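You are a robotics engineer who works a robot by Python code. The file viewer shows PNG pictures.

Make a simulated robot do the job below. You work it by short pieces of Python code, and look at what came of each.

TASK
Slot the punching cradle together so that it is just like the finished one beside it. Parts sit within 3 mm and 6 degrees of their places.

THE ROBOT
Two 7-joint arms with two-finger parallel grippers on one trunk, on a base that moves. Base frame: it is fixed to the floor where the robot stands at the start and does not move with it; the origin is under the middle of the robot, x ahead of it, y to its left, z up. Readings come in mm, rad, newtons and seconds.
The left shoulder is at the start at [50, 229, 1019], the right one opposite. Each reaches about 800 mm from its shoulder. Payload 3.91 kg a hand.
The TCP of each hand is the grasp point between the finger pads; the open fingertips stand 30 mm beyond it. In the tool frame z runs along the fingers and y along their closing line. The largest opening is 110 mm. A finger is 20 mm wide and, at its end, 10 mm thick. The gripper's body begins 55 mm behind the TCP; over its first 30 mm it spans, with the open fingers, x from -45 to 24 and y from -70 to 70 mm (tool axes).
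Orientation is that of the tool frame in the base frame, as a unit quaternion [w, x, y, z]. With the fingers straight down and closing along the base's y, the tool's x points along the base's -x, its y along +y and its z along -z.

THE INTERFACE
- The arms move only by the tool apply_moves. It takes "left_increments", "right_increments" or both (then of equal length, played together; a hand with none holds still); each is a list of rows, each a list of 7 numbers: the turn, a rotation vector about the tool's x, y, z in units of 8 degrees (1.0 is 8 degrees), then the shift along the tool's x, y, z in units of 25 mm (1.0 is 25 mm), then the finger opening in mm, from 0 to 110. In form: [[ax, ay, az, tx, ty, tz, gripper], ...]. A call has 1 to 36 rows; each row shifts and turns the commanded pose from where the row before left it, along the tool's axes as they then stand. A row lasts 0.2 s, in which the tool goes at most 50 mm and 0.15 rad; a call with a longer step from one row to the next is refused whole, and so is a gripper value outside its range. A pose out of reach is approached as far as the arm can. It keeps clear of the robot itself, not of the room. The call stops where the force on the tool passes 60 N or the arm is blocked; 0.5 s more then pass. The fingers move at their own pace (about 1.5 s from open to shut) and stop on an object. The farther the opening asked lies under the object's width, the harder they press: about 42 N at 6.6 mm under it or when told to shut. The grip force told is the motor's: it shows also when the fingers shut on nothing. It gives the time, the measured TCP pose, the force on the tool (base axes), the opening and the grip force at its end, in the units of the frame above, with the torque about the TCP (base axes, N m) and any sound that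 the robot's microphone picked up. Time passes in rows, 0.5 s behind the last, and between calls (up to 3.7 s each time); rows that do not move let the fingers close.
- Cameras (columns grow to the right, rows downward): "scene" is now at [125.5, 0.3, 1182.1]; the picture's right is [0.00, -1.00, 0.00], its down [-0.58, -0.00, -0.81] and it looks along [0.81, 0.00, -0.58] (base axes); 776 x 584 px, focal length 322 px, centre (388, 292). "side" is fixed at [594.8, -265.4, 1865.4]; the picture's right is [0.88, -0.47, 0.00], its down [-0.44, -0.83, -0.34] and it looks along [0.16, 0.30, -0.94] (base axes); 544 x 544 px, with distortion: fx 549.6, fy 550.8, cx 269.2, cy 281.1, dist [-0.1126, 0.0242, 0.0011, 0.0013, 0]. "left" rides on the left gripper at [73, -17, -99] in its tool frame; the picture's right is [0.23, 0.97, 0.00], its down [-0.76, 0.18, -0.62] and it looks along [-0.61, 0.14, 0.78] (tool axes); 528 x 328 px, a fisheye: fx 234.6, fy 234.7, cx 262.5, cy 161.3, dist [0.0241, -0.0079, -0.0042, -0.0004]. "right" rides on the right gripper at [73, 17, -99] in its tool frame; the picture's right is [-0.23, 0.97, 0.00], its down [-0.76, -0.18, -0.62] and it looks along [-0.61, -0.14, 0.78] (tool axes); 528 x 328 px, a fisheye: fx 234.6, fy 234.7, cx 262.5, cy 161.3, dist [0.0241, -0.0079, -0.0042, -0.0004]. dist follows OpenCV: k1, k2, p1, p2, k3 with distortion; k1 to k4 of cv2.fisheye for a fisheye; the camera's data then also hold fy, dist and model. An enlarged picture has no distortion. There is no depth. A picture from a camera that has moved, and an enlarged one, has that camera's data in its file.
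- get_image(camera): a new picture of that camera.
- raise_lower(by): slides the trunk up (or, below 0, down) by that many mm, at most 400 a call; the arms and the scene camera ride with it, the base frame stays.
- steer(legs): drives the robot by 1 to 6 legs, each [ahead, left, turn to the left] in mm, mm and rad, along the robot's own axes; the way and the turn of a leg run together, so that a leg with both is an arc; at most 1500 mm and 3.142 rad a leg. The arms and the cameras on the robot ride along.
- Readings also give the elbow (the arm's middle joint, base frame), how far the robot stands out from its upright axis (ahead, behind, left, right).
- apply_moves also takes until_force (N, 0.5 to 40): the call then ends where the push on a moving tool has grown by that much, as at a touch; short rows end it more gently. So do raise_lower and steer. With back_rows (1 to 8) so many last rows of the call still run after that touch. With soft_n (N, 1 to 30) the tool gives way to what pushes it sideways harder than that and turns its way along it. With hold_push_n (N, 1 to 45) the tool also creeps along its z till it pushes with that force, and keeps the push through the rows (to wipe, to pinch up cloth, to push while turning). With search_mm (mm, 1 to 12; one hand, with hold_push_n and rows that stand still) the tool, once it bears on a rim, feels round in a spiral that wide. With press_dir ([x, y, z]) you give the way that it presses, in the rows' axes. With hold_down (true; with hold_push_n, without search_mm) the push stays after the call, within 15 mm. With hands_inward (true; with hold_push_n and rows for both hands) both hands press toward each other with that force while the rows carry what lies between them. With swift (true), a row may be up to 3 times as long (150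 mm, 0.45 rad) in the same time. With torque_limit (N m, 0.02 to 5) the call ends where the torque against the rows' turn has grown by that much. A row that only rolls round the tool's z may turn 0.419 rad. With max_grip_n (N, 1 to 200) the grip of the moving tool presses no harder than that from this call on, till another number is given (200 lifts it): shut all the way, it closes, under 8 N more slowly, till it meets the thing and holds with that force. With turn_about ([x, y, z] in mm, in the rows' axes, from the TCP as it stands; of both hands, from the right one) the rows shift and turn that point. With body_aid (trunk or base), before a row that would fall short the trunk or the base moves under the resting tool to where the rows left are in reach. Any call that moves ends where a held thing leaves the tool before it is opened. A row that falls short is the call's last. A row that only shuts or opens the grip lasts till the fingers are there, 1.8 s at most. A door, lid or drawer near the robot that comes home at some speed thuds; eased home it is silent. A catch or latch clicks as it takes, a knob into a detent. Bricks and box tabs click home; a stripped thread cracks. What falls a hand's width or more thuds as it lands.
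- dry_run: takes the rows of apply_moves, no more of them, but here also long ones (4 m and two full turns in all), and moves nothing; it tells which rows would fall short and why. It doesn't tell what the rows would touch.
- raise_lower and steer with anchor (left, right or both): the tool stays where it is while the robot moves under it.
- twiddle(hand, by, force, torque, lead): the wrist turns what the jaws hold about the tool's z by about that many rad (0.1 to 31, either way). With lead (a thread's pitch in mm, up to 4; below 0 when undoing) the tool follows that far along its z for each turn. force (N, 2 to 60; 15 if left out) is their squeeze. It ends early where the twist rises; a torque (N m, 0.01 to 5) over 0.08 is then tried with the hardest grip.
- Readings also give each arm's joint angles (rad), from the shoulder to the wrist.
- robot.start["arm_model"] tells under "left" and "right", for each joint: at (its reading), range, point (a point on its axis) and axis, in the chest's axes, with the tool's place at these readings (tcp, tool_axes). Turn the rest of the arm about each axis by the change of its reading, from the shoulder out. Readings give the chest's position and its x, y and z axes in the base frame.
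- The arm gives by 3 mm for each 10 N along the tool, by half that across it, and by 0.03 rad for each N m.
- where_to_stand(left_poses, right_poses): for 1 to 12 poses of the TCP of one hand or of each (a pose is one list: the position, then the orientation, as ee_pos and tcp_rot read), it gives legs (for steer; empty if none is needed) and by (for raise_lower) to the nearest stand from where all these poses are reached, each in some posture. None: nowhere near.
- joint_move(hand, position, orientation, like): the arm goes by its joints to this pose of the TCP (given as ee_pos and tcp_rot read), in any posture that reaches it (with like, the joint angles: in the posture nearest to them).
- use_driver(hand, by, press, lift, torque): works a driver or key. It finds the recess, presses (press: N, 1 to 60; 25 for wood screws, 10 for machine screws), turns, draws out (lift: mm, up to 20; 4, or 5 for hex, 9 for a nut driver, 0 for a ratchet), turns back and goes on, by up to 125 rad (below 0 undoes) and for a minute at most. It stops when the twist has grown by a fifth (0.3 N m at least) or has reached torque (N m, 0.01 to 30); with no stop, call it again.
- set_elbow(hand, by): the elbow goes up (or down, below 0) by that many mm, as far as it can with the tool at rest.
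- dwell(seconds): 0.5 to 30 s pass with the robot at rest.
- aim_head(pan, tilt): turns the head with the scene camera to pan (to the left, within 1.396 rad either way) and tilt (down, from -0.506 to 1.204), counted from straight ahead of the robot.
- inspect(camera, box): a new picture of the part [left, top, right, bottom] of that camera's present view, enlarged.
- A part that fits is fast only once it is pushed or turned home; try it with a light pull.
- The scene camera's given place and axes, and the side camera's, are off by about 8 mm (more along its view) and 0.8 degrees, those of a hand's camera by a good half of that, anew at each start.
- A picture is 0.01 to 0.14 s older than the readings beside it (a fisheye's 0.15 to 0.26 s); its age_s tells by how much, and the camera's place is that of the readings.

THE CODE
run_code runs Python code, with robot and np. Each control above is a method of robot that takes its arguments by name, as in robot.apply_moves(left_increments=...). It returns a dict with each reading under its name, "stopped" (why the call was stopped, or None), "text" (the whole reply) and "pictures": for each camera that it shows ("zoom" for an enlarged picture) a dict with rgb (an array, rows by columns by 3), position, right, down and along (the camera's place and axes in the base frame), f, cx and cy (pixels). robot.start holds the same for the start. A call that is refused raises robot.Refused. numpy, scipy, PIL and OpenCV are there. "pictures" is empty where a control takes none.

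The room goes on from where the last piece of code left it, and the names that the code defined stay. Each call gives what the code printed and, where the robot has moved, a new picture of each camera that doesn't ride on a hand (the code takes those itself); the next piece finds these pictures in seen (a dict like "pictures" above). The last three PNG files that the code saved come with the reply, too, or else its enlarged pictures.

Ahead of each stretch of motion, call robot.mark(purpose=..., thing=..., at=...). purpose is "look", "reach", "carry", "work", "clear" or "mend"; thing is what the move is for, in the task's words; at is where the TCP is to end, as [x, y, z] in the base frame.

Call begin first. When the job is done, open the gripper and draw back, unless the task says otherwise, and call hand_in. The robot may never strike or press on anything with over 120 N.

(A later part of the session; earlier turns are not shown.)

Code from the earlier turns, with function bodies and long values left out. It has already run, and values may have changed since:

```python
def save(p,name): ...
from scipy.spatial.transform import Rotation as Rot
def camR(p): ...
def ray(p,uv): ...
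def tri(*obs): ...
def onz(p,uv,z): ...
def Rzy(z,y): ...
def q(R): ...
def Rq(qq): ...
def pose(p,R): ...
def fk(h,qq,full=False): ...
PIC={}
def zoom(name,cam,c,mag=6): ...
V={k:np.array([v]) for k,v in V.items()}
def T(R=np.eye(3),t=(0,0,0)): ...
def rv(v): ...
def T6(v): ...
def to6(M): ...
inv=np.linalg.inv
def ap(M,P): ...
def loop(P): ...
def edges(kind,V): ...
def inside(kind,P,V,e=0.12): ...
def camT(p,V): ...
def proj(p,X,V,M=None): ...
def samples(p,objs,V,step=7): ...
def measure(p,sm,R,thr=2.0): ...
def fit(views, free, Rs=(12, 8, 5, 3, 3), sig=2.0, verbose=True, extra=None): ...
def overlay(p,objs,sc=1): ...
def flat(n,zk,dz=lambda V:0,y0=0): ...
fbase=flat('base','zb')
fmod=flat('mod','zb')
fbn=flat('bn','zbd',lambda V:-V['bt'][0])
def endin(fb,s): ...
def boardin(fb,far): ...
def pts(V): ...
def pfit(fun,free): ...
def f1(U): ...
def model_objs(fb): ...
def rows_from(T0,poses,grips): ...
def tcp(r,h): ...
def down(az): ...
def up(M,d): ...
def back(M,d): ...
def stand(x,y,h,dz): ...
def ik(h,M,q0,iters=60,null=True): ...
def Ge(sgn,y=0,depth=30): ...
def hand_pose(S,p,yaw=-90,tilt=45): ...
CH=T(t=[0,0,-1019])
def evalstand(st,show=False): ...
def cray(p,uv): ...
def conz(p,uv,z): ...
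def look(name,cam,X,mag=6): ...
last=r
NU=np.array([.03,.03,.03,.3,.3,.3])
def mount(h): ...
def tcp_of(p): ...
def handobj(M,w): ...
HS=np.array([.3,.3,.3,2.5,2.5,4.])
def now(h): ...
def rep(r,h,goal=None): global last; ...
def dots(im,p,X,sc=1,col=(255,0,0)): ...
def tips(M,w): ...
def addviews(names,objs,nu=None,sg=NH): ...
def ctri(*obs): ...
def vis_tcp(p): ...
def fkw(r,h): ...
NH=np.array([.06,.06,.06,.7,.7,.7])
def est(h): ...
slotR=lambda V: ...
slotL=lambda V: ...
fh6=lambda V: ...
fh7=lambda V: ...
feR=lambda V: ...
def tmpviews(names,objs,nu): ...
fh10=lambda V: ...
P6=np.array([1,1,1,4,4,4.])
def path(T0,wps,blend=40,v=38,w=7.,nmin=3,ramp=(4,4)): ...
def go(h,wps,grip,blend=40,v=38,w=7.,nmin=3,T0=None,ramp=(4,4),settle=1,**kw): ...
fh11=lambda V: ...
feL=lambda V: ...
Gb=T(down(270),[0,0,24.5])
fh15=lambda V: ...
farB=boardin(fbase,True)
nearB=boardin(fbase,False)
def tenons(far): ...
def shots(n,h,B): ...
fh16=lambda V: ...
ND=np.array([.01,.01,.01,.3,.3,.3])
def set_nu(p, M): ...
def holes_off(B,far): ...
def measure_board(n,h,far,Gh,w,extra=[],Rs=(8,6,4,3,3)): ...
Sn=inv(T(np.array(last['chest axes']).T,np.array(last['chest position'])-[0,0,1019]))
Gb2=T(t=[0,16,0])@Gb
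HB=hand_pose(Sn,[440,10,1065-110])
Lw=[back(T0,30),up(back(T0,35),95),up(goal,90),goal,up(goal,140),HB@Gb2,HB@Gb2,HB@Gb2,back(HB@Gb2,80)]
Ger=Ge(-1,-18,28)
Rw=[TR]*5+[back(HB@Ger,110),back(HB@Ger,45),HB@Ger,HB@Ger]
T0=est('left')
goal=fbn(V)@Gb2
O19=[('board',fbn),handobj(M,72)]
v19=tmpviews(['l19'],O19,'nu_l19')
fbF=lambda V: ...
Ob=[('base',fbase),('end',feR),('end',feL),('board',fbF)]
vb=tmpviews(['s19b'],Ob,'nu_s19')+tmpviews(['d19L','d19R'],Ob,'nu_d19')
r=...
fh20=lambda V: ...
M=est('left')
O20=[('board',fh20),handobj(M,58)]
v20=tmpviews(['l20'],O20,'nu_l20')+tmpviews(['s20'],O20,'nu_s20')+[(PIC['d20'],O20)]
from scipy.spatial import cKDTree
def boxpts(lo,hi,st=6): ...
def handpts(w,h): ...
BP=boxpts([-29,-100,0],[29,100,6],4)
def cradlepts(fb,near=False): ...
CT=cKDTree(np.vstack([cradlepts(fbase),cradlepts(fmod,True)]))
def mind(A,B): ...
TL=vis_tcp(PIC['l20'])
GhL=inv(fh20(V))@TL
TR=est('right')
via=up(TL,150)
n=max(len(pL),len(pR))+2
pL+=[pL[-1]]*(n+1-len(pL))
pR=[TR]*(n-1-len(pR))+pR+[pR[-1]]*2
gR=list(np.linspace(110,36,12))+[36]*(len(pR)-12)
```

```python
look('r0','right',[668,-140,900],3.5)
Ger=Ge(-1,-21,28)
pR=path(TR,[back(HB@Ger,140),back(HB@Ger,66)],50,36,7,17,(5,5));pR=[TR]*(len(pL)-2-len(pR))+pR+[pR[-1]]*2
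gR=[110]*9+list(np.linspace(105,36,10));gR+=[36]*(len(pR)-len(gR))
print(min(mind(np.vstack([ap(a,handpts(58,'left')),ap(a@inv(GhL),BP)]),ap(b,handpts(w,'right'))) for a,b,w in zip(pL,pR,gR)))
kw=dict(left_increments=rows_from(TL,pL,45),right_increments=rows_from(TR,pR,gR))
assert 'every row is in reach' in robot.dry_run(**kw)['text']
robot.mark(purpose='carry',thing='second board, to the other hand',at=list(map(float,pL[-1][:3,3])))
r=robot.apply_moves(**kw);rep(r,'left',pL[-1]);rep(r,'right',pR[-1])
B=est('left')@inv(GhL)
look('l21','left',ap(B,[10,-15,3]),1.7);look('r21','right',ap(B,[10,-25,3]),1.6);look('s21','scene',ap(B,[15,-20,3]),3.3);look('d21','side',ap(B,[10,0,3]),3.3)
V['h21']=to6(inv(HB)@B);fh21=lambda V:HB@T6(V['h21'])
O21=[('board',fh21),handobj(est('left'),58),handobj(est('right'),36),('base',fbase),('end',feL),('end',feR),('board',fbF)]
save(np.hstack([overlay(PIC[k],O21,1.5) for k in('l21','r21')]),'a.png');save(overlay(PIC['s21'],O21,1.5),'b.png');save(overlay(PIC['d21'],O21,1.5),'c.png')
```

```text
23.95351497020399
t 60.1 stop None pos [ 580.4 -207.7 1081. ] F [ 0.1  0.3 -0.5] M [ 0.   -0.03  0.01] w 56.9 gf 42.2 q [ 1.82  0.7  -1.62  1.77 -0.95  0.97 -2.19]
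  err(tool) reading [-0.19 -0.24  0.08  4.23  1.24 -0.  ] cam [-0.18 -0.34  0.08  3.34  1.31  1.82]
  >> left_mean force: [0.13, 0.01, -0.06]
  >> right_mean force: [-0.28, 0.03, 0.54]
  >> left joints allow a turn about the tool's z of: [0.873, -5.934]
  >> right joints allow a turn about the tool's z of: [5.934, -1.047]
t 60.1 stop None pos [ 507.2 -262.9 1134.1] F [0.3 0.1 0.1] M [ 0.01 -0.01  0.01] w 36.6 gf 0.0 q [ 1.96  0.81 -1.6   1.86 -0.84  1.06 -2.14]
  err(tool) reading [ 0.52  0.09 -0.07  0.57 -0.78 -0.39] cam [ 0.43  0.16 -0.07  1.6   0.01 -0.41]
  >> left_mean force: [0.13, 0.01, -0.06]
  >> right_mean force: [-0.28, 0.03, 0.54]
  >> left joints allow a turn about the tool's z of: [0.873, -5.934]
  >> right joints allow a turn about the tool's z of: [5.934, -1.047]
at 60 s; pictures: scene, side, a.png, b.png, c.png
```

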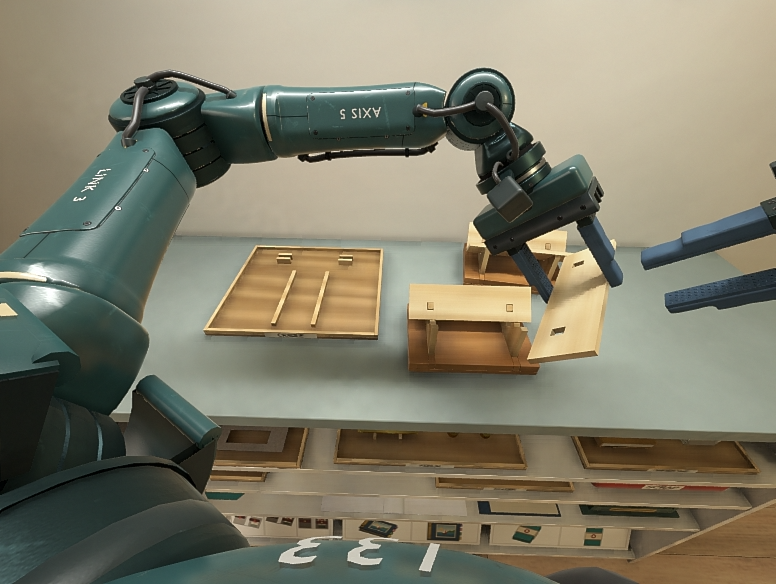

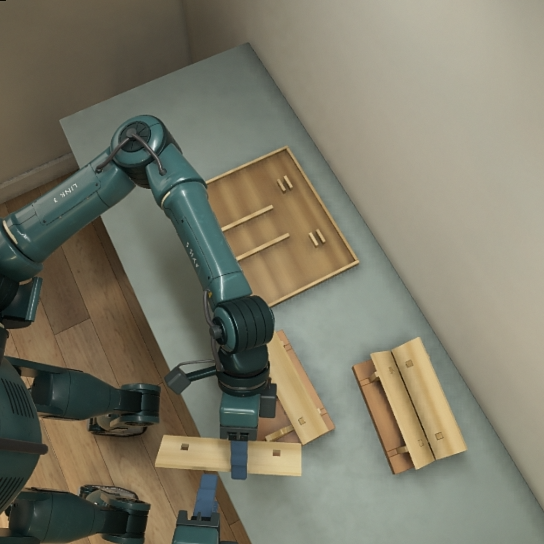

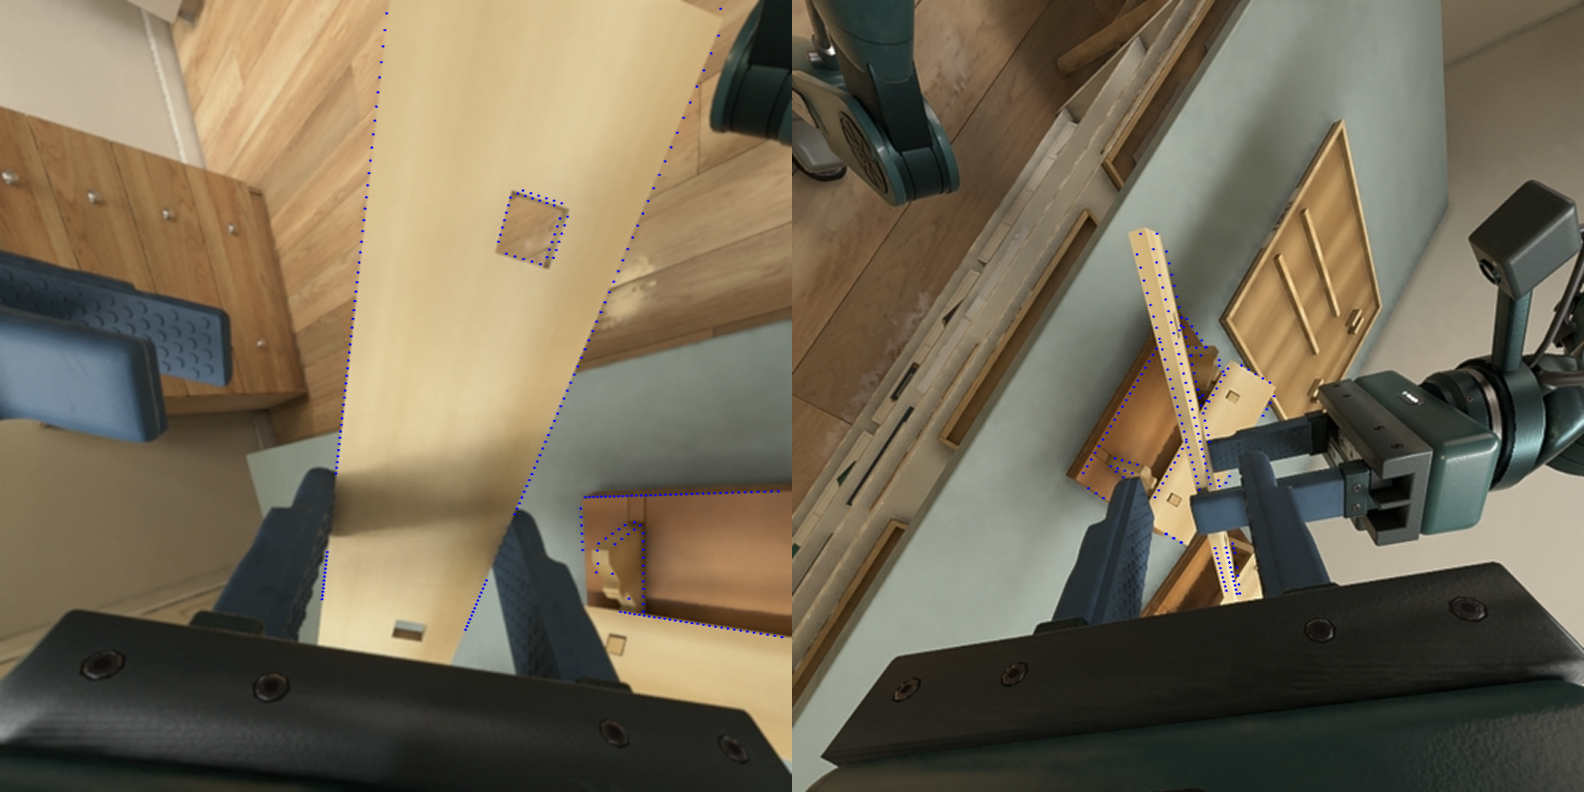

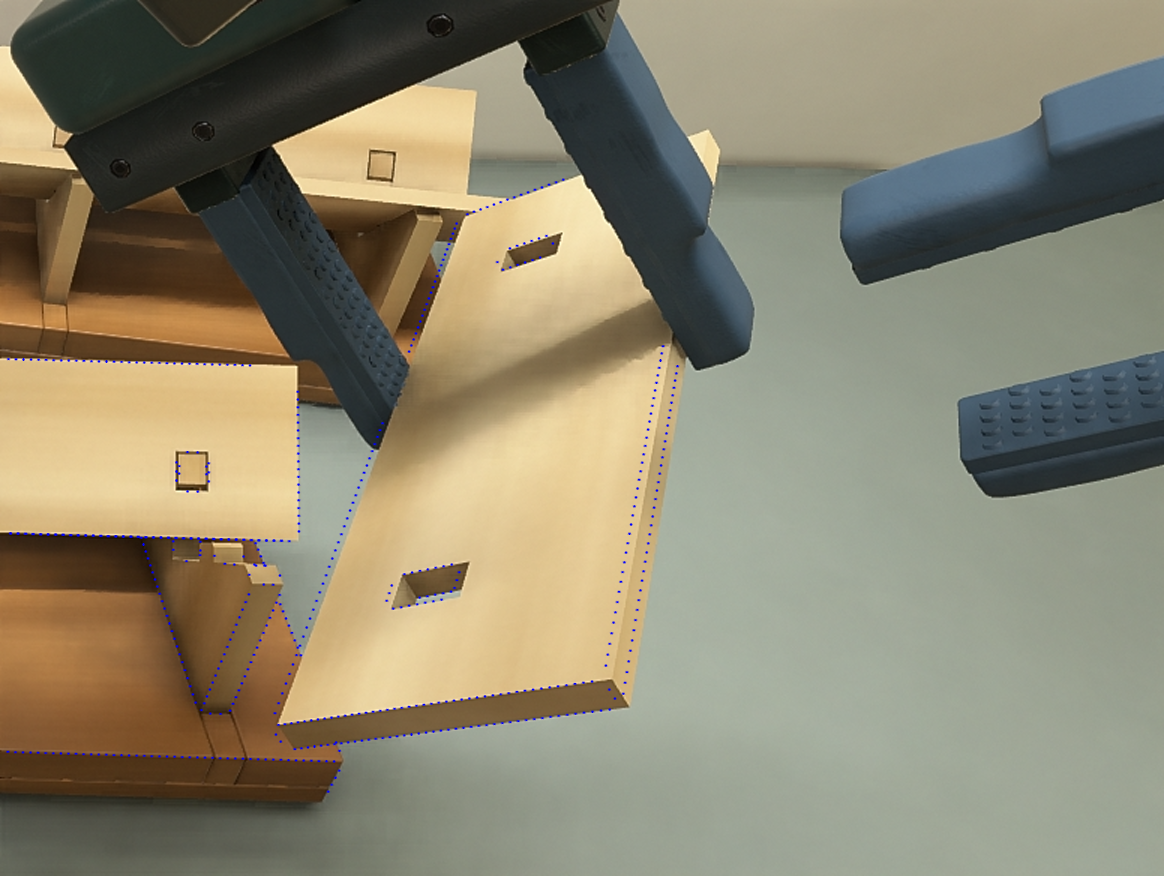

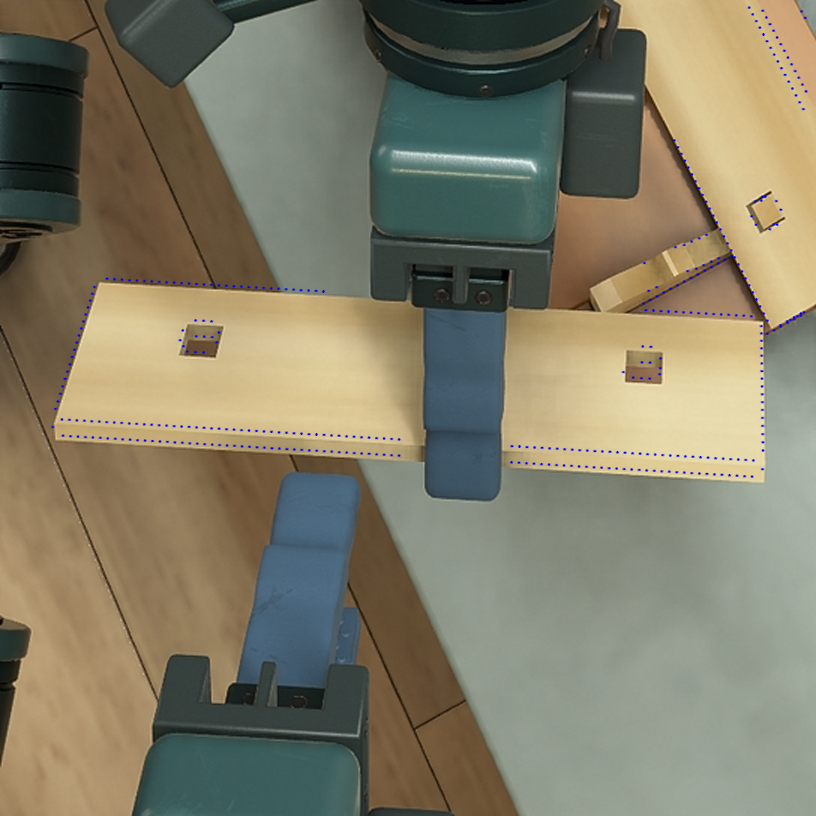

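```python
v21=tmpviews(['s21'],O21,'nu_s21')+tmpviews(['d21'],O21,'nu_d21')
fit(v21,dict(h21=P6,nu_s21=(0,NU),nu_d21=(0,ND)),Rs=(6,4,3,3))
vr=tmpviews(['r21'],O21,'nu_r21')+tmpviews(['r0'],Ob+model_objs(fmod)+[handobj(tcp_of(PIC['r0']),110)],'nu_r0')
V['cam_right'][:]=[0,.3,0,1.5,0,0]
fit(vr,dict(cam_right=(0,HS),nu_r21=(0,NH),nu_r0=(0,NH)),Rs=(8,6,4,3,3))
TR=est('right');goal=fh21(V)@Ger
print('est',to6(inv(goal)@TR),'vis',to6(inv(goal)@vis_tcp(PIC['r21'])),'fk',to6(inv(goal)@fkw(last,'right')))
robot.mark(purpose='reach',thing='second board, upper edge',at=list(map(float,goal[:3,3])))
r=go('right',[goal],lambda n:list(np.linspace(36,22,n)),v=16,ramp=(2.5,3),T0=TR,settle=2)
B=fh21(V)
look('l22','left',ap(B,[10,-15,3]),2);look('r22','right',ap(B,[15,-35,3]),2);look('s22','scene',ap(B,[15,-20,3]),3.6);look('d22','side',ap(B,[10,0,3]),3.3)
V['h22']=V['h21'].copy();fh22=lambda V:HB@T6(V['h22'])
O22=[('board',fh22),handobj(est('left'),58),handobj(est('right'),22)]+Ob
v22=tmpviews(['s22'],O22,'nu_s22')+tmpviews(['d22'],O22,'nu_d22')
fit(v22,dict(h22=P6,nu_s22=(0,NU),nu_d22=(0,ND)),Rs=(6,4,3,3))
vr+=tmpviews(['r22'],O22,'nu_r22')
fit(vr,dict(cam_right=(0,HS),nu_r21=(0,NH),nu_r0=(0,NH),nu_r22=(0,NH)),Rs=(8,6,4,3,3))
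goal=fh22(V)@Ger
print('est',to6(inv(goal)@est('right')),'vis',to6(inv(goal)@vis_tcp(PIC['r22'])),'fk',to6(inv(goal)@fkw(last,'right')))
w=last['right_grip_width']
save(np.hstack([dots(overlay(PIC[k],O22,1.5),PIC[k],tips(vis_tcp(PIC['r22']),w),1.5) for k in('l22','r22')]),'a.png');save(dots(overlay(PIC['s22'],O22,2),PIC['s22'],tips(vis_tcp(PIC['r22']),w),2),'b.png')
```

```text
n 652 med px 0.08
  h21 [ 0.25  0.29 -0.12 -0.4  -2.78 -1.95] +- [0.07 0.15 0.08 0.19 0.21 0.19]
  nu_s21 [-0.01  0.01  0.    0.11  0.08  0.04] +- [0.02 0.02 0.03 0.22 0.21 0.26]
  nu_d21 [-0.    0.   -0.    0.17  0.09 -0.05] +- [0.01 0.01 0.01 0.19 0.18 0.28]
n 383 med px 0.16
  cam_right [ 0.19  0.36 -0.16  0.    1.86  0.38] +- [0.14 0.11 0.12 0.85 1.27 1.07]
  nu_r21 [-0.02  0.01  0.    0.11  0.5   0.22] +- [0.06 0.06 0.06 0.59 0.63 0.66]
  nu_r0 [ 0.03  0.   -0.01 -0.11 -0.35 -0.21] +- [0.06 0.06 0.06 0.61 0.64 0.66]
est [  0.76   0.24   0.18  -1.91   2.15 -66.81] vis [  0.72   0.25   0.18  -1.98   2.55 -66.98] fk [  0.69   0.21   0.14  -0.81   3.17 -66.28]
t 62.3 stop None pos [ 530.6 -221.3 1085.2] F [-0.5  0.5 -0.1] M [-0.02 -0.01 -0.02] w 22.7 gf 0.1 q [ 1.9   0.71 -1.67  1.91 -0.94  0.87 -2.09]
  err(tool) reading [-0.22 -0.01 -0.17 -0.08  0.54  1.48] cam [-0.24 -0.02 -0.14 -0.2   0.39  0.2 ]
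  >> left_mean force: [-0.06, -0.36, -0.23]
  >> right_mean force: [-0.15, 0.21, 0.22]
  >> right joints allow a turn about the tool's z of: [6.109, -1.047]
n 619 med px 0.09
  h22 [ 0.26  0.3  -0.1   0.18 -2.67 -1.53] +- [0.07 0.14 0.08 0.18 0.21 0.19]
  nu_s22 [-0.    0.01  0.    0.11  0.05  0.05] +- [0.02 0.02 0.03 0.22 0.21 0.26]
  nu_d22 [-0.    0.   -0.    0.16  0.08 -0.04] +- [0.01 0.01 0.01 0.19 0.18 0.28]
n 598 med px 0.16
  cam_right [ 0.28  0.32 -0.14  0.22  2.27  0.15] +- [0.09 0.07 0.08 0.54 0.8  0.69]
  nu_r21 [-0.03  0.02  0.    0.07  0.62  0.29] +- [0.06 0.06 0.06 0.47 0.57 0.63]
  nu_r0 [ 0.02  0.01 -0.02 -0.1  -0.27 -0.12] +- [0.05 0.05 0.06 0.58 0.6  0.61]
  nu_r22 [ 0.02 -0.01  0.01  0.04 -0.18 -0.16] +- [0.05 0.05 0.06 0.48 0.54 0.58]
est [-0.22 -0.03 -0.14 -0.03  0.06  1.42] vis [-0.24 -0.01 -0.11  0.18  0.07  0.79] fk [-0.18  0.07 -0.11  1.14  0.02  1.44]
at 62 s; pictures: scene, side, a.png, b.png
```

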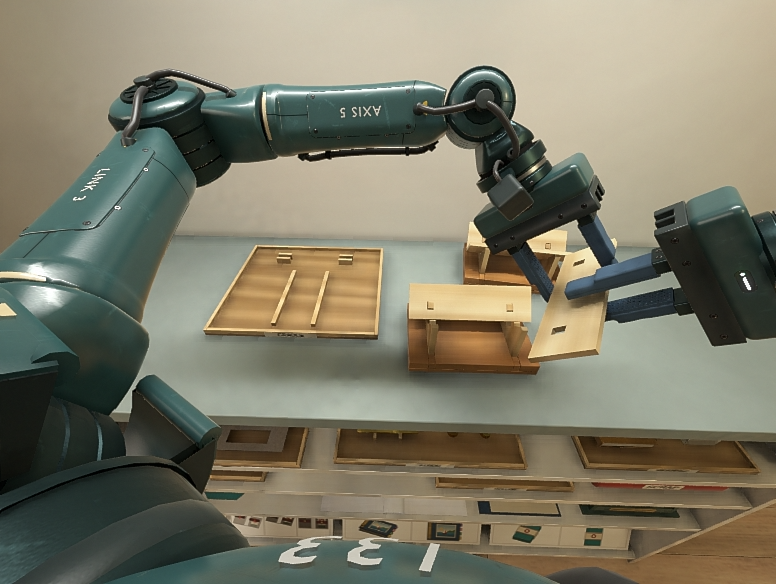

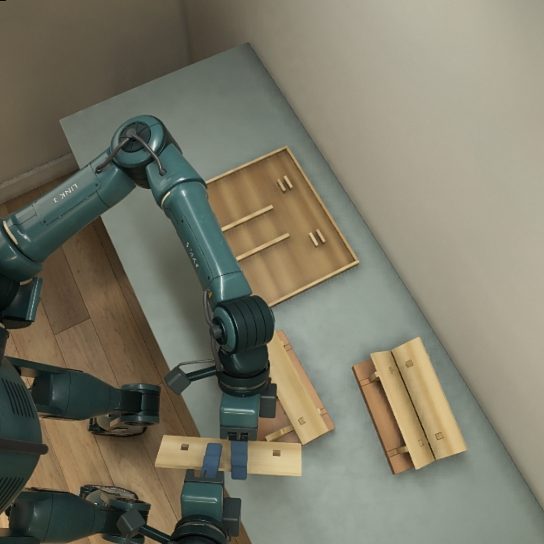

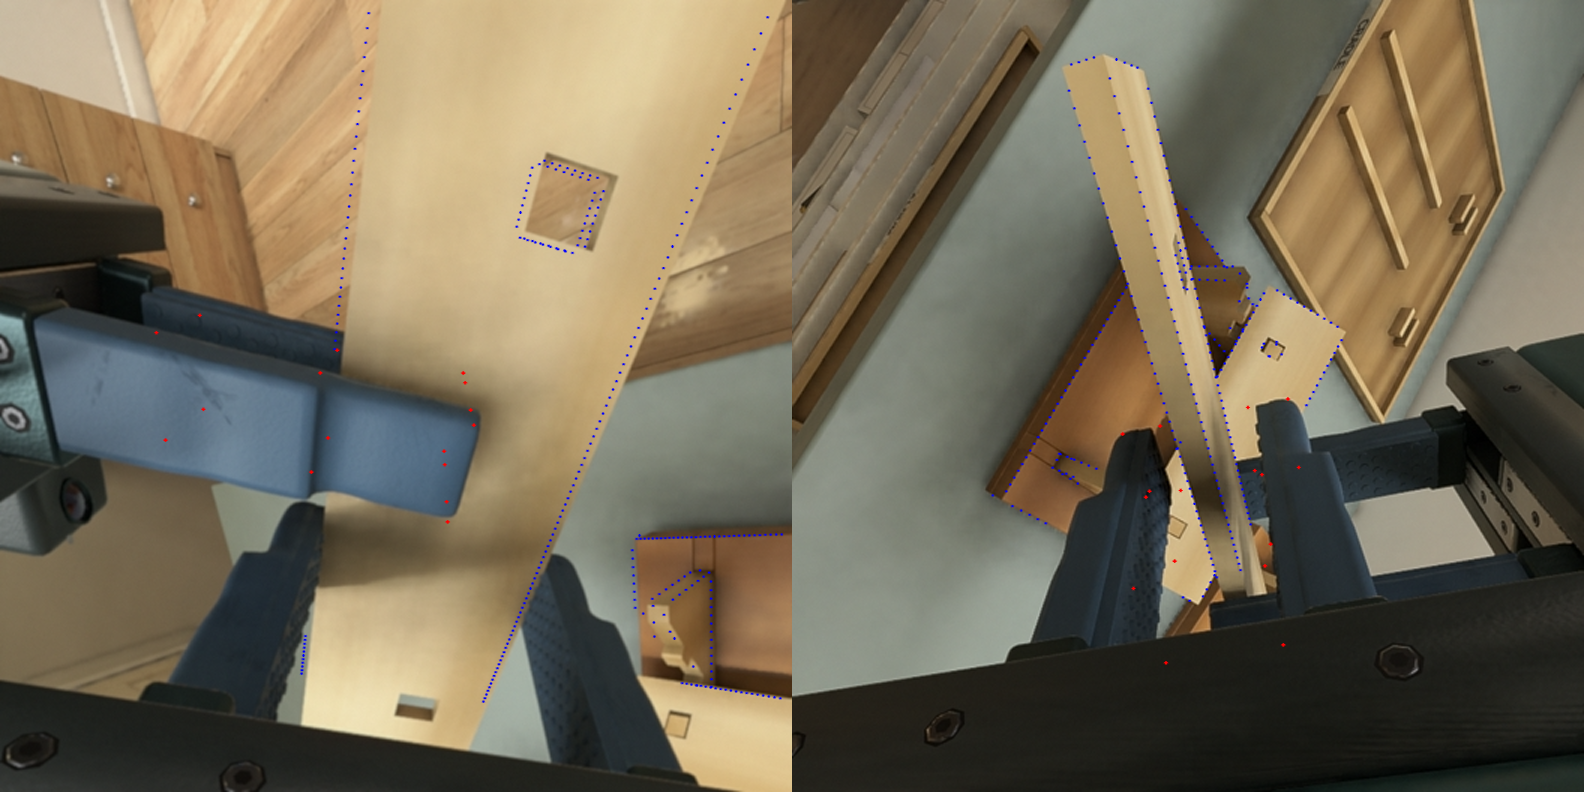

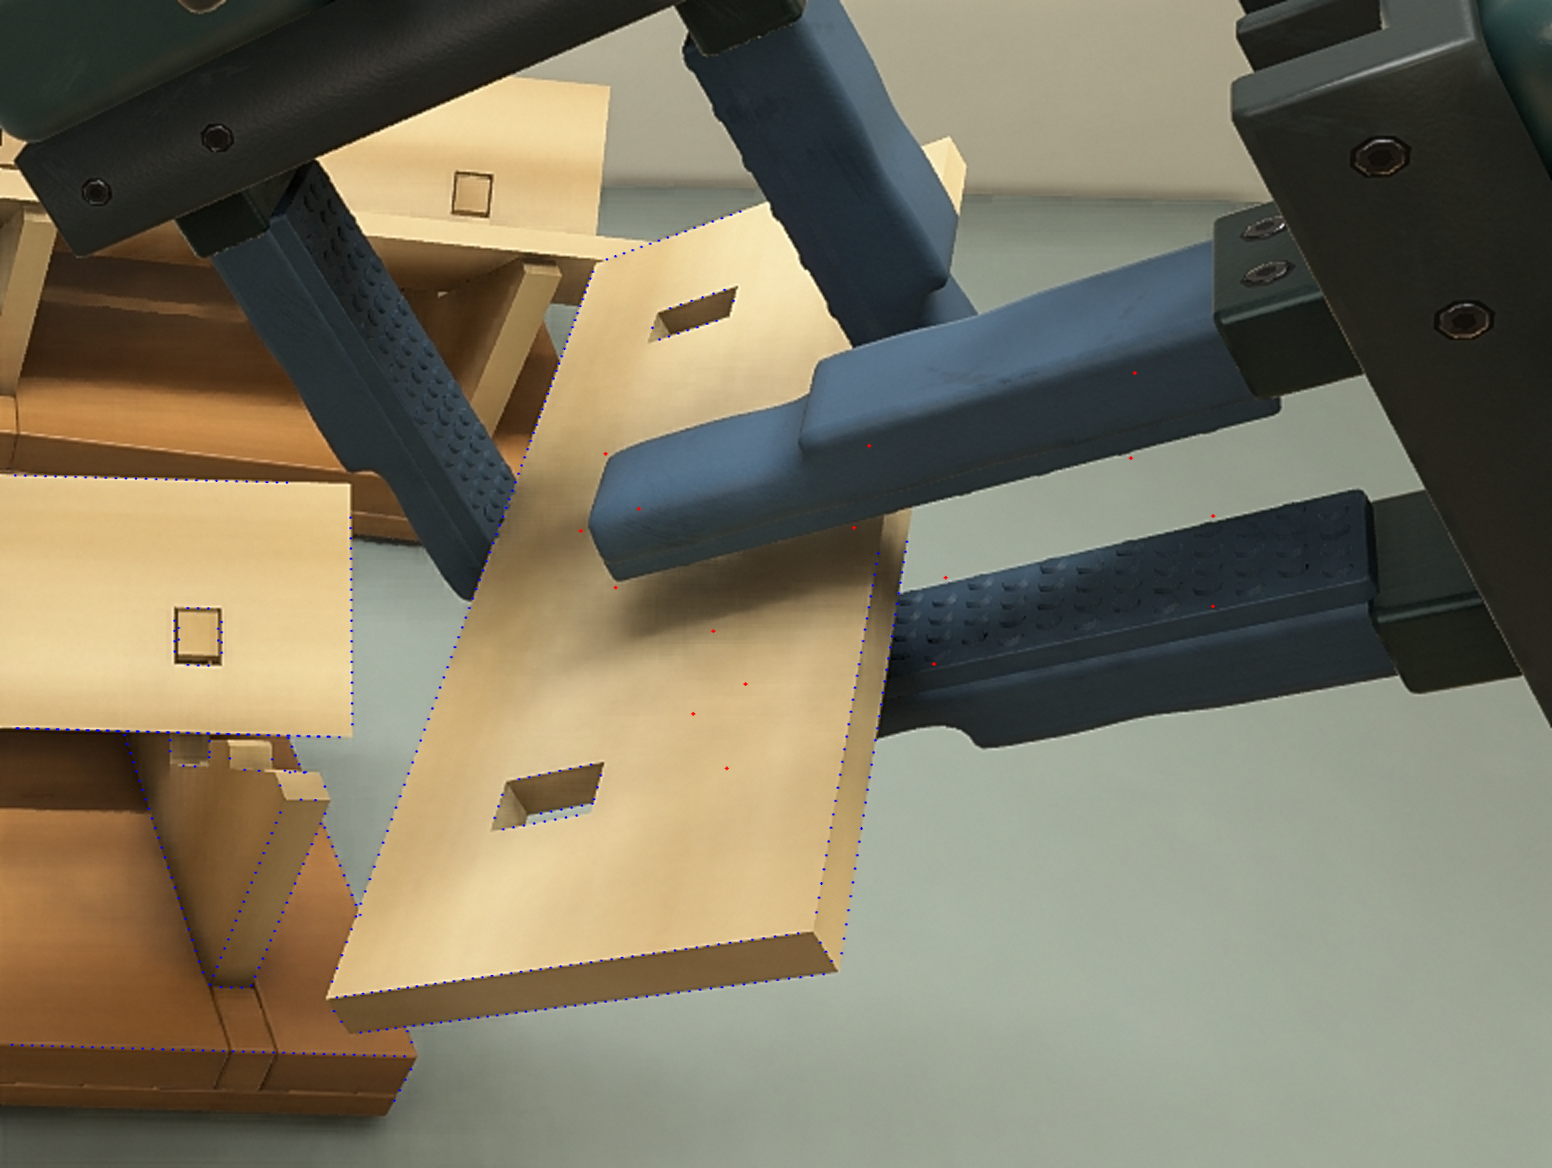

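```python
r=robot.apply_moves(right_increments=[[0,0,0,0,0,0,0]]*2);rep(r,'right',goal);rep(r,'left')
assert 4<r['right_grip_width']<7.5 and r['right_finger_force']>25
robot.mark(purpose='clear',thing='second board, left hand lets go',at=list(map(float,est('left')[:3,3])))
r=robot.apply_moves(left_increments=[[0,0,0,0,0,0,78]]);rep(r,'left');rep(r,'right',goal)
B=fh22(V)
look('r23','right',ap(B,[15,-35,3]),2);look('s23','scene',ap(B,[15,-20,3]),3.6);look('d23','side',ap(B,[10,0,3]),3.3)
V['h23']=V['h22'].copy();fh23=lambda V:HB@T6(V['h23'])
O23=[('board',fh23),handobj(est('left'),78),handobj(est('right'),6)]+Ob
v23=tmpviews(['s23'],O23,'nu_s23')+tmpviews(['d23'],O23,'nu_d23')
fit(v23,dict(h23=P6,nu_s23=(0,NU),nu_d23=(0,ND)),Rs=(8,6,4,3,3))
vr+=tmpviews(['r23'],O23,'nu_r23')
fit(vr,dict(cam_right=(0,HS),nu_r21=(0,NH),nu_r0=(0,NH),nu_r22=(0,NH),nu_r23=(0,NH)),Rs=(8,6,4,3,3))
print('in hand',to6(inv(vis_tcp(PIC['r23'])@inv(Ger))@fh23(V)))
save(overlay(PIC['r23'],O23,1.5),'a.png');save(overlay(PIC['s23'],O23,1.5),'b.png')
```

```text
t 63.3 stop None pos [ 530.6 -221.3 1085.1] F [ 0.4  0.3 -0.7] M [-0.06  0.02 -0.06] w 5.1 gf 42.3 q [ 1.9   0.71 -1.67  1.91 -0.94  0.87 -2.09]
  err(tool) reading [-0.21 -0.02 -0.16  0.03  0.06  2.13] cam [-0.2  -0.03 -0.12 -0.16 -0.12  0.88]
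  >> left_mean force: [-0.11, -0.12, -0.6]
  >> right_mean force: [0.17, -0.16, 0.34]
  >> right joints allow a turn about the tool's z of: [6.109, -1.047]
t 63.3 stop None pos [ 580.9 -208.6 1081. ] F [ 0.2 -0.1 -0.7] M [0.02 0.   0.04] w 56.9 gf 42.0 q [ 1.83  0.7  -1.62  1.77 -0.94  0.97 -2.18]
  >> left_mean force: [-0.11, -0.12, -0.6]
  >> right_mean force: [0.17, -0.16, 0.34]
  >> right joints allow a turn about the tool's z of: [6.109, -1.047]
t 64.1 stop None pos [ 581.1 -208.8 1081. ] F [-0.5  0.3 -0.7] M [ 0.01  0.01 -0.03] w 77.8 gf 0.0 q [ 1.82  0.7  -1.62  1.77 -0.94  0.98 -2.2 ]
  >> left_mean force: [-0.14, -0.07, -0.11]
  >> right_mean force: [-0.26, 0.18, -0.03]
  >> left joints allow a turn about the tool's z of: [0.873, -5.934]
t 64.1 stop None pos [ 530.6 -221.3 1085. ] F [0.7 0.9 0.3] M [0.01 0.01 0.02] w 5.0 gf 41.7 q [ 1.9   0.71 -1.67  1.91 -0.94  0.87 -2.09]
  err(tool) reading [-0.21 -0.02 -0.16  0.03 -0.01  2.2 ] cam [-0.22 -0.01 -0.12 -0.13 -0.09  0.91]
  >> left_mean force: [-0.14, -0.07, -0.11]
  >> right_mean force: [-0.26, 0.18, -0.03]
  >> left joints allow a turn about the tool's z of: [0.873, -5.934]
n 609 med px 0.08
  h23 [ 0.3   0.4  -0.09  0.07 -2.67 -1.56] +- [0.06 0.14 0.07 0.18 0.21 0.18]
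  nu_s23 [-0.01  0.01  0.    0.1   0.07  0.04] +- [0.02 0.02 0.03 0.22 0.21 0.26]
  nu_d23 [-0.    0.   -0.    0.16  0.09 -0.04] +- [0.01 0.01 0.01 0.19 0.18 0.28]
n 775 med px 0.14
  cam_right [ 0.3   0.3  -0.14  0.28  2.37  0.03] +- [0.07 0.05 0.07 0.43 0.64 0.55]
  nu_r21 [-0.03  0.02  0.    0.07  0.68  0.32] +- [0.06 0.05 0.06 0.42 0.55 0.62]
  nu_r0 [ 0.01  0.01 -0.01 -0.09 -0.21 -0.08] +- [0.05 0.05 0.05 0.56 0.58 0.59]
  nu_r22 [ 0.02 -0.    0.01  0.02 -0.14 -0.14] +- [0.05 0.05 0.06 0.4  0.49 0.52]
  nu_r23 [ 0.02 -0.01  0.    0.02 -0.15 -0.1 ] +- [0.05 0.05 0.06 0.4  0.49 0.52]
in hand [-0.08 -0.11  0.01  0.84  0.06 -0.14]
at 64 s; pictures: scene, side, a.png, b.png
```

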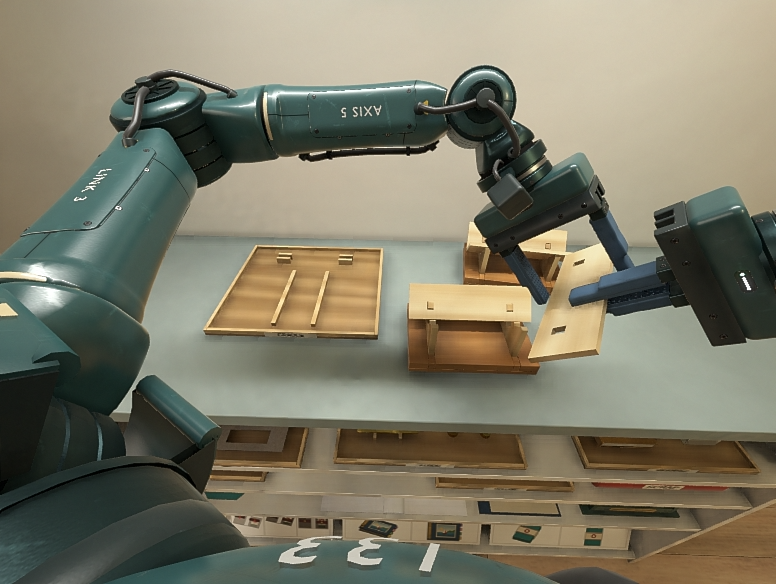

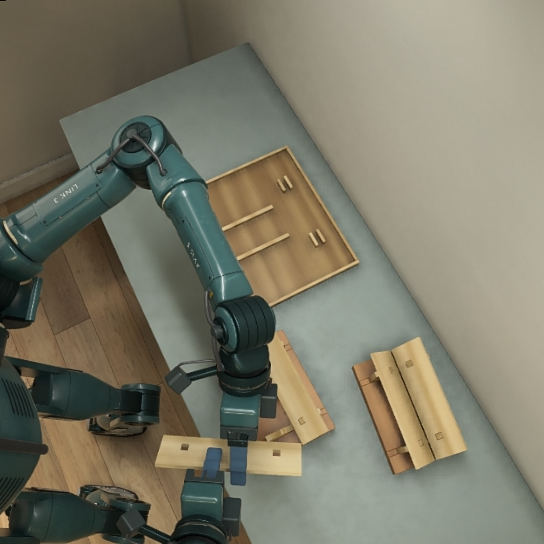

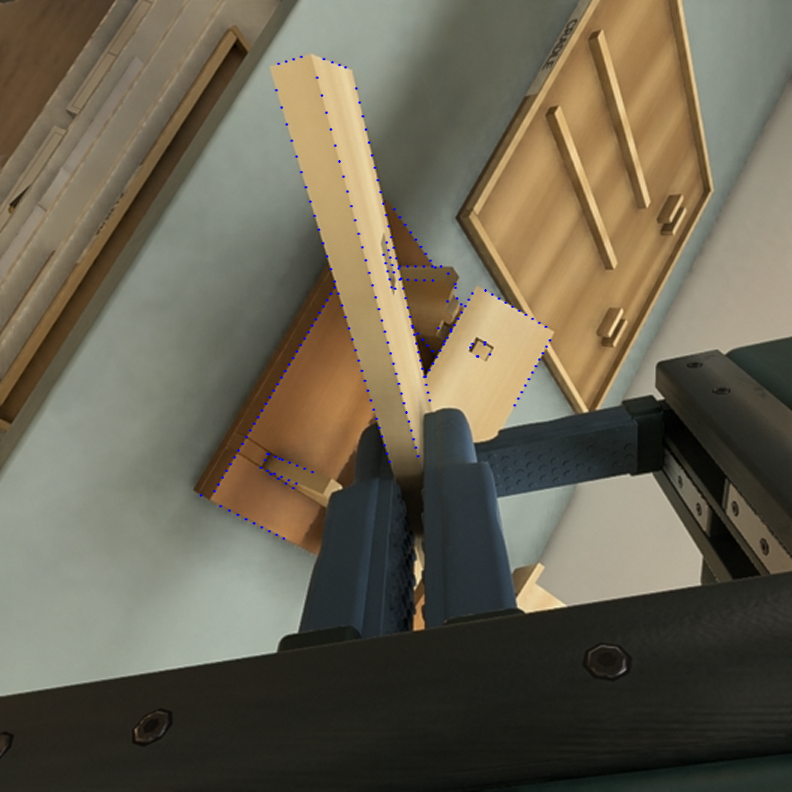

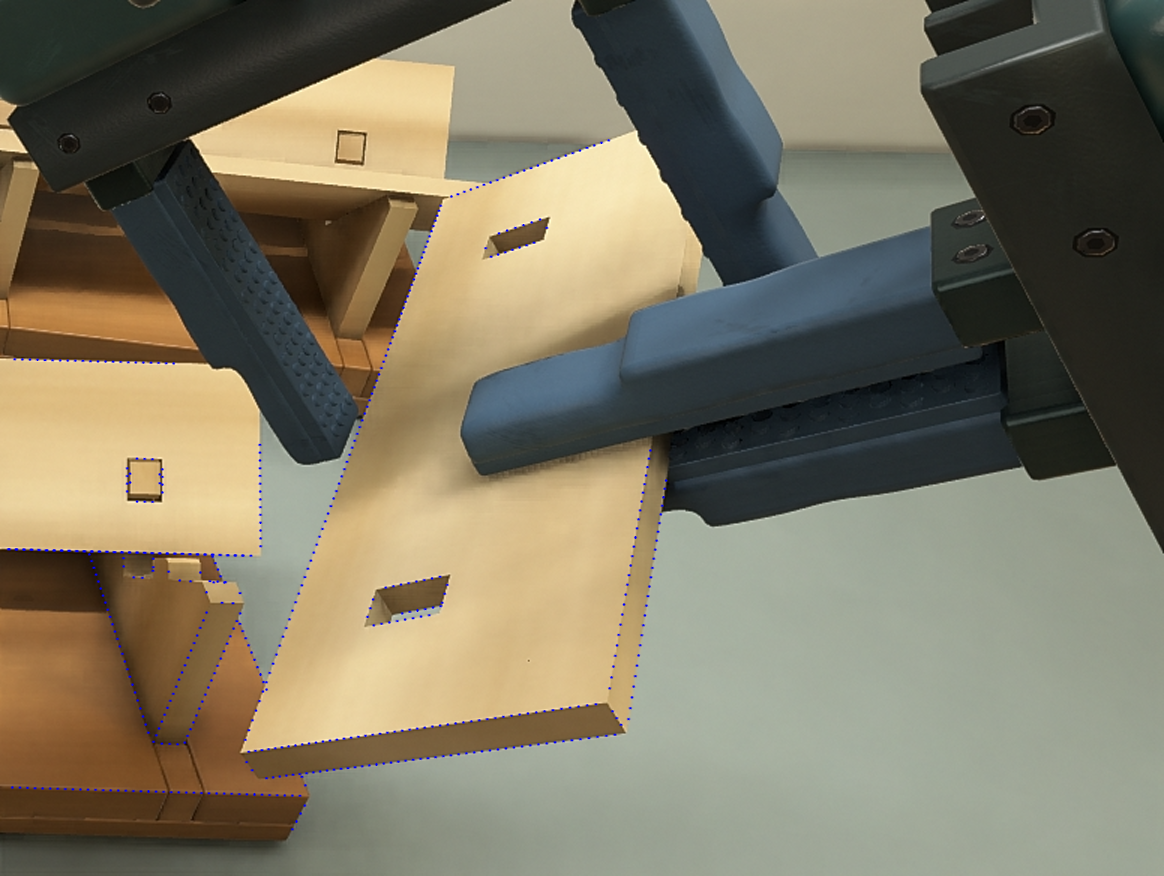

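```python
TL=est('left');TR=vis_tcp(PIC['r23']);GhR=inv(fh23(V))@TR
park=T(TL[:3,:3],[680,25,1150])
tn=tenons(False);tgt2=nearB(V)@T(t=[tn[:,0].mean()+7,tn[:,1].mean(),tn[:,2].mean()-6]);print(tn)
g2=tgt2@GhR;hov=tgt2@T(t=[5,0,15])@GhR
pL=path(TL,[back(TL,85),park],35,36,7,3,(5,4))
pR=path(TR,[up(hov,75),hov],45,30,6,3,(4,6))
RB=lambda b:np.vstack([ap(b,handpts(6,'right')),ap(b@inv(GhR),BP)])
dl=[round(mind(ap(a,handpts(78,'left')),RB(TR))) for a in pL];dr=[round(CT.query(RB(b))[0].min()) for b in pR];dd=[round(mind(ap(park,handpts(78,'left')),RB(b))) for b in pR]
print(dl,dr,dd);assert min(dl)>=5 and min(dr)>=5 and min(dd)>40
robot.mark(purpose='clear',thing='left hand, away from the second board',at=[680.,25.,1150.])
r=go('left',[back(TL,85),park],78,blend=35,v=36,T0=TL,ramp=(5,4),settle=0)
robot.mark(purpose='carry',thing='second board',at=list(map(float,g2[:3,3])))
r=go('right',[up(hov,75),hov],0,blend=45,v=30,w=6,T0=TR,ramp=(4,6),settle=2)
def measure2(n,Rs=(10,8,6,4,3,3)):
    M=est('right');B=M@inv(GhR)
    look('r'+n,'right',ap(B,[-10,-50,3]),2);look('l'+n,'left',[668,-120,915],4);look('s'+n,'scene',[668,-150,915],5);look('d'+n+'L','side',[668,-105,915]);look('d'+n+'R','side',[668,-195,915])
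    key='h'+n;V[key]=to6(inv(nearB(V))@B);print('expected',V[key]);f=lambda V:nearB(V)@T6(V[key])
    O=Ob+[('board',f),handobj(M,6),handobj(est('left'),78)]
    vf=tmpviews(['s'+n],O,'nu_s'+n)+tmpviews(['d'+n+'L','d'+n+'R'],O,'nu_d'+n);fr={key:P6,'nu_s'+n:(0,NU),'nu_d'+n:(0,ND)}
    fit(vf,fr,Rs=Rs,verbose=False);print('fixed cams',V[key])
    vh=tmpviews(['r'+n],O+model_objs(fmod),'nu_r'+n)+tmpviews(['l'+n],O,'nu_l'+n);set_nu(PIC['r'+n],f(V)@GhR);fh={'nu_r'+n:NH*3,'nu_l'+n:NH*3}
    fit(vh,fh,Rs=(8,6,4,3),verbose=False);fit(vf+vh,{**fr,**fh},Rs=(4,3,3))
    print('holes minus tenon tops (s,y,n)\n',holes_off(f(V),False));print('slip',to6(inv(vis_tcp(PIC['r'+n])@inv(GhR))@f(V)))
    save(np.hstack([overlay(PIC[k],O,1.5) for k in('r'+n,'l'+n)]),'a.png');save(overlay(PIC['s'+n],O,1.5),'b.png');save(np.hstack([overlay(PIC[k],O,1.5) for k in('d'+n+'L','d'+n+'R')]),'c.png')
    return f
fh24=measure2('24')
```

```text
[[ -7.68 -64.64   6.14]
 [ -7.67  65.11   6.2 ]]
[9, 10, 12, 28, 43, 67, 97, 128, 160, 188, 206, 217, 221] [100, 98, 95, 91, 86, 82, 78, 74, 67, 62, 58, 47, 33, 22, 13, 8, 6] [220, 216, 206, 192, 177, 162, 148, 134, 120, 100, 81, 72, 79, 90, 99, 104, 105]
t 67.0 stop None pos [ 678.8   25.8 1150.2] F [-0.2  0.6  0. ] M [ 0.01 -0.01  0.01] w 77.8 gf 0.1 q [ 1.92  1.26 -1.49  1.69 -0.73  1.55 -2.55]
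  err(tool) reading [ 0.14 -0.02  0.14  1.44 -0.12 -0.17] cam [-0.07  0.   -0.    1.13  0.35  0.48]
  >> left joints allow a turn about the tool's z of: [0.524, -5.76]
t 70.9 stop None pos [ 633.5 -126.1  963.1] F [-0.1  0.3 -0.4] M [-0.01 -0.01  0.  ] w 5.0 gf 42.2 q [ 2.06 -0.06 -2.11  1.82 -2.17  0.81  0.19]
  err(tool) reading [-0.04  0.21  0.26  1.48  0.85  1.47] cam [-0.08  0.12  0.16  0.31  1.83  1.66]
  >> left_mean force: [0.24, 0.36, 0.07]
  >> right_mean force: [0.04, 0.29, -0.2]
  >> right joints allow a turn about the tool's z of: [3.84, -1.396]
expected [-0.21  0.06  0.17  2.69 -0.76 16.47]
fixed cams [-0.08  0.14  0.12  3.85  0.34 15.63]
n 1696 med px 0.17
  h24 [-0.09  0.17  0.12  3.58  0.29 15.42] +- [0.11 0.09 0.12 0.21 0.08 0.17]
  nu_s24 [-0.01  0.    0.    0.01  0.1  -0.02] +- [0.02 0.03 0.03 0.24 0.22 0.3 ]
  nu_d24 [-0.    0.    0.    0.17  0.18  0.06] +- [0.01 0.01 0.01 0.15 0.16 0.24]
  nu_r24 [ 0.1   0.03 -0.05 -1.33  2.08 -1.18] +- [0.09 0.06 0.08 0.24 0.31 0.2 ]
  nu_l24 [-0.09  0.01  0.05 -0.67 -0.34  0.15] +- [0.07 0.1  0.08 0.73 0.54 0.4 ]
holes minus tenon tops (s,y,n)
 [[ 4.4  -0.08  9.4 ]
 [ 4.12  0.17  9.14]]
slip [ 0.    0.08 -0.1  -1.07  0.07 -0.19]
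at 71 s; pictures: scene, side, a.png, b.png, c.png
```

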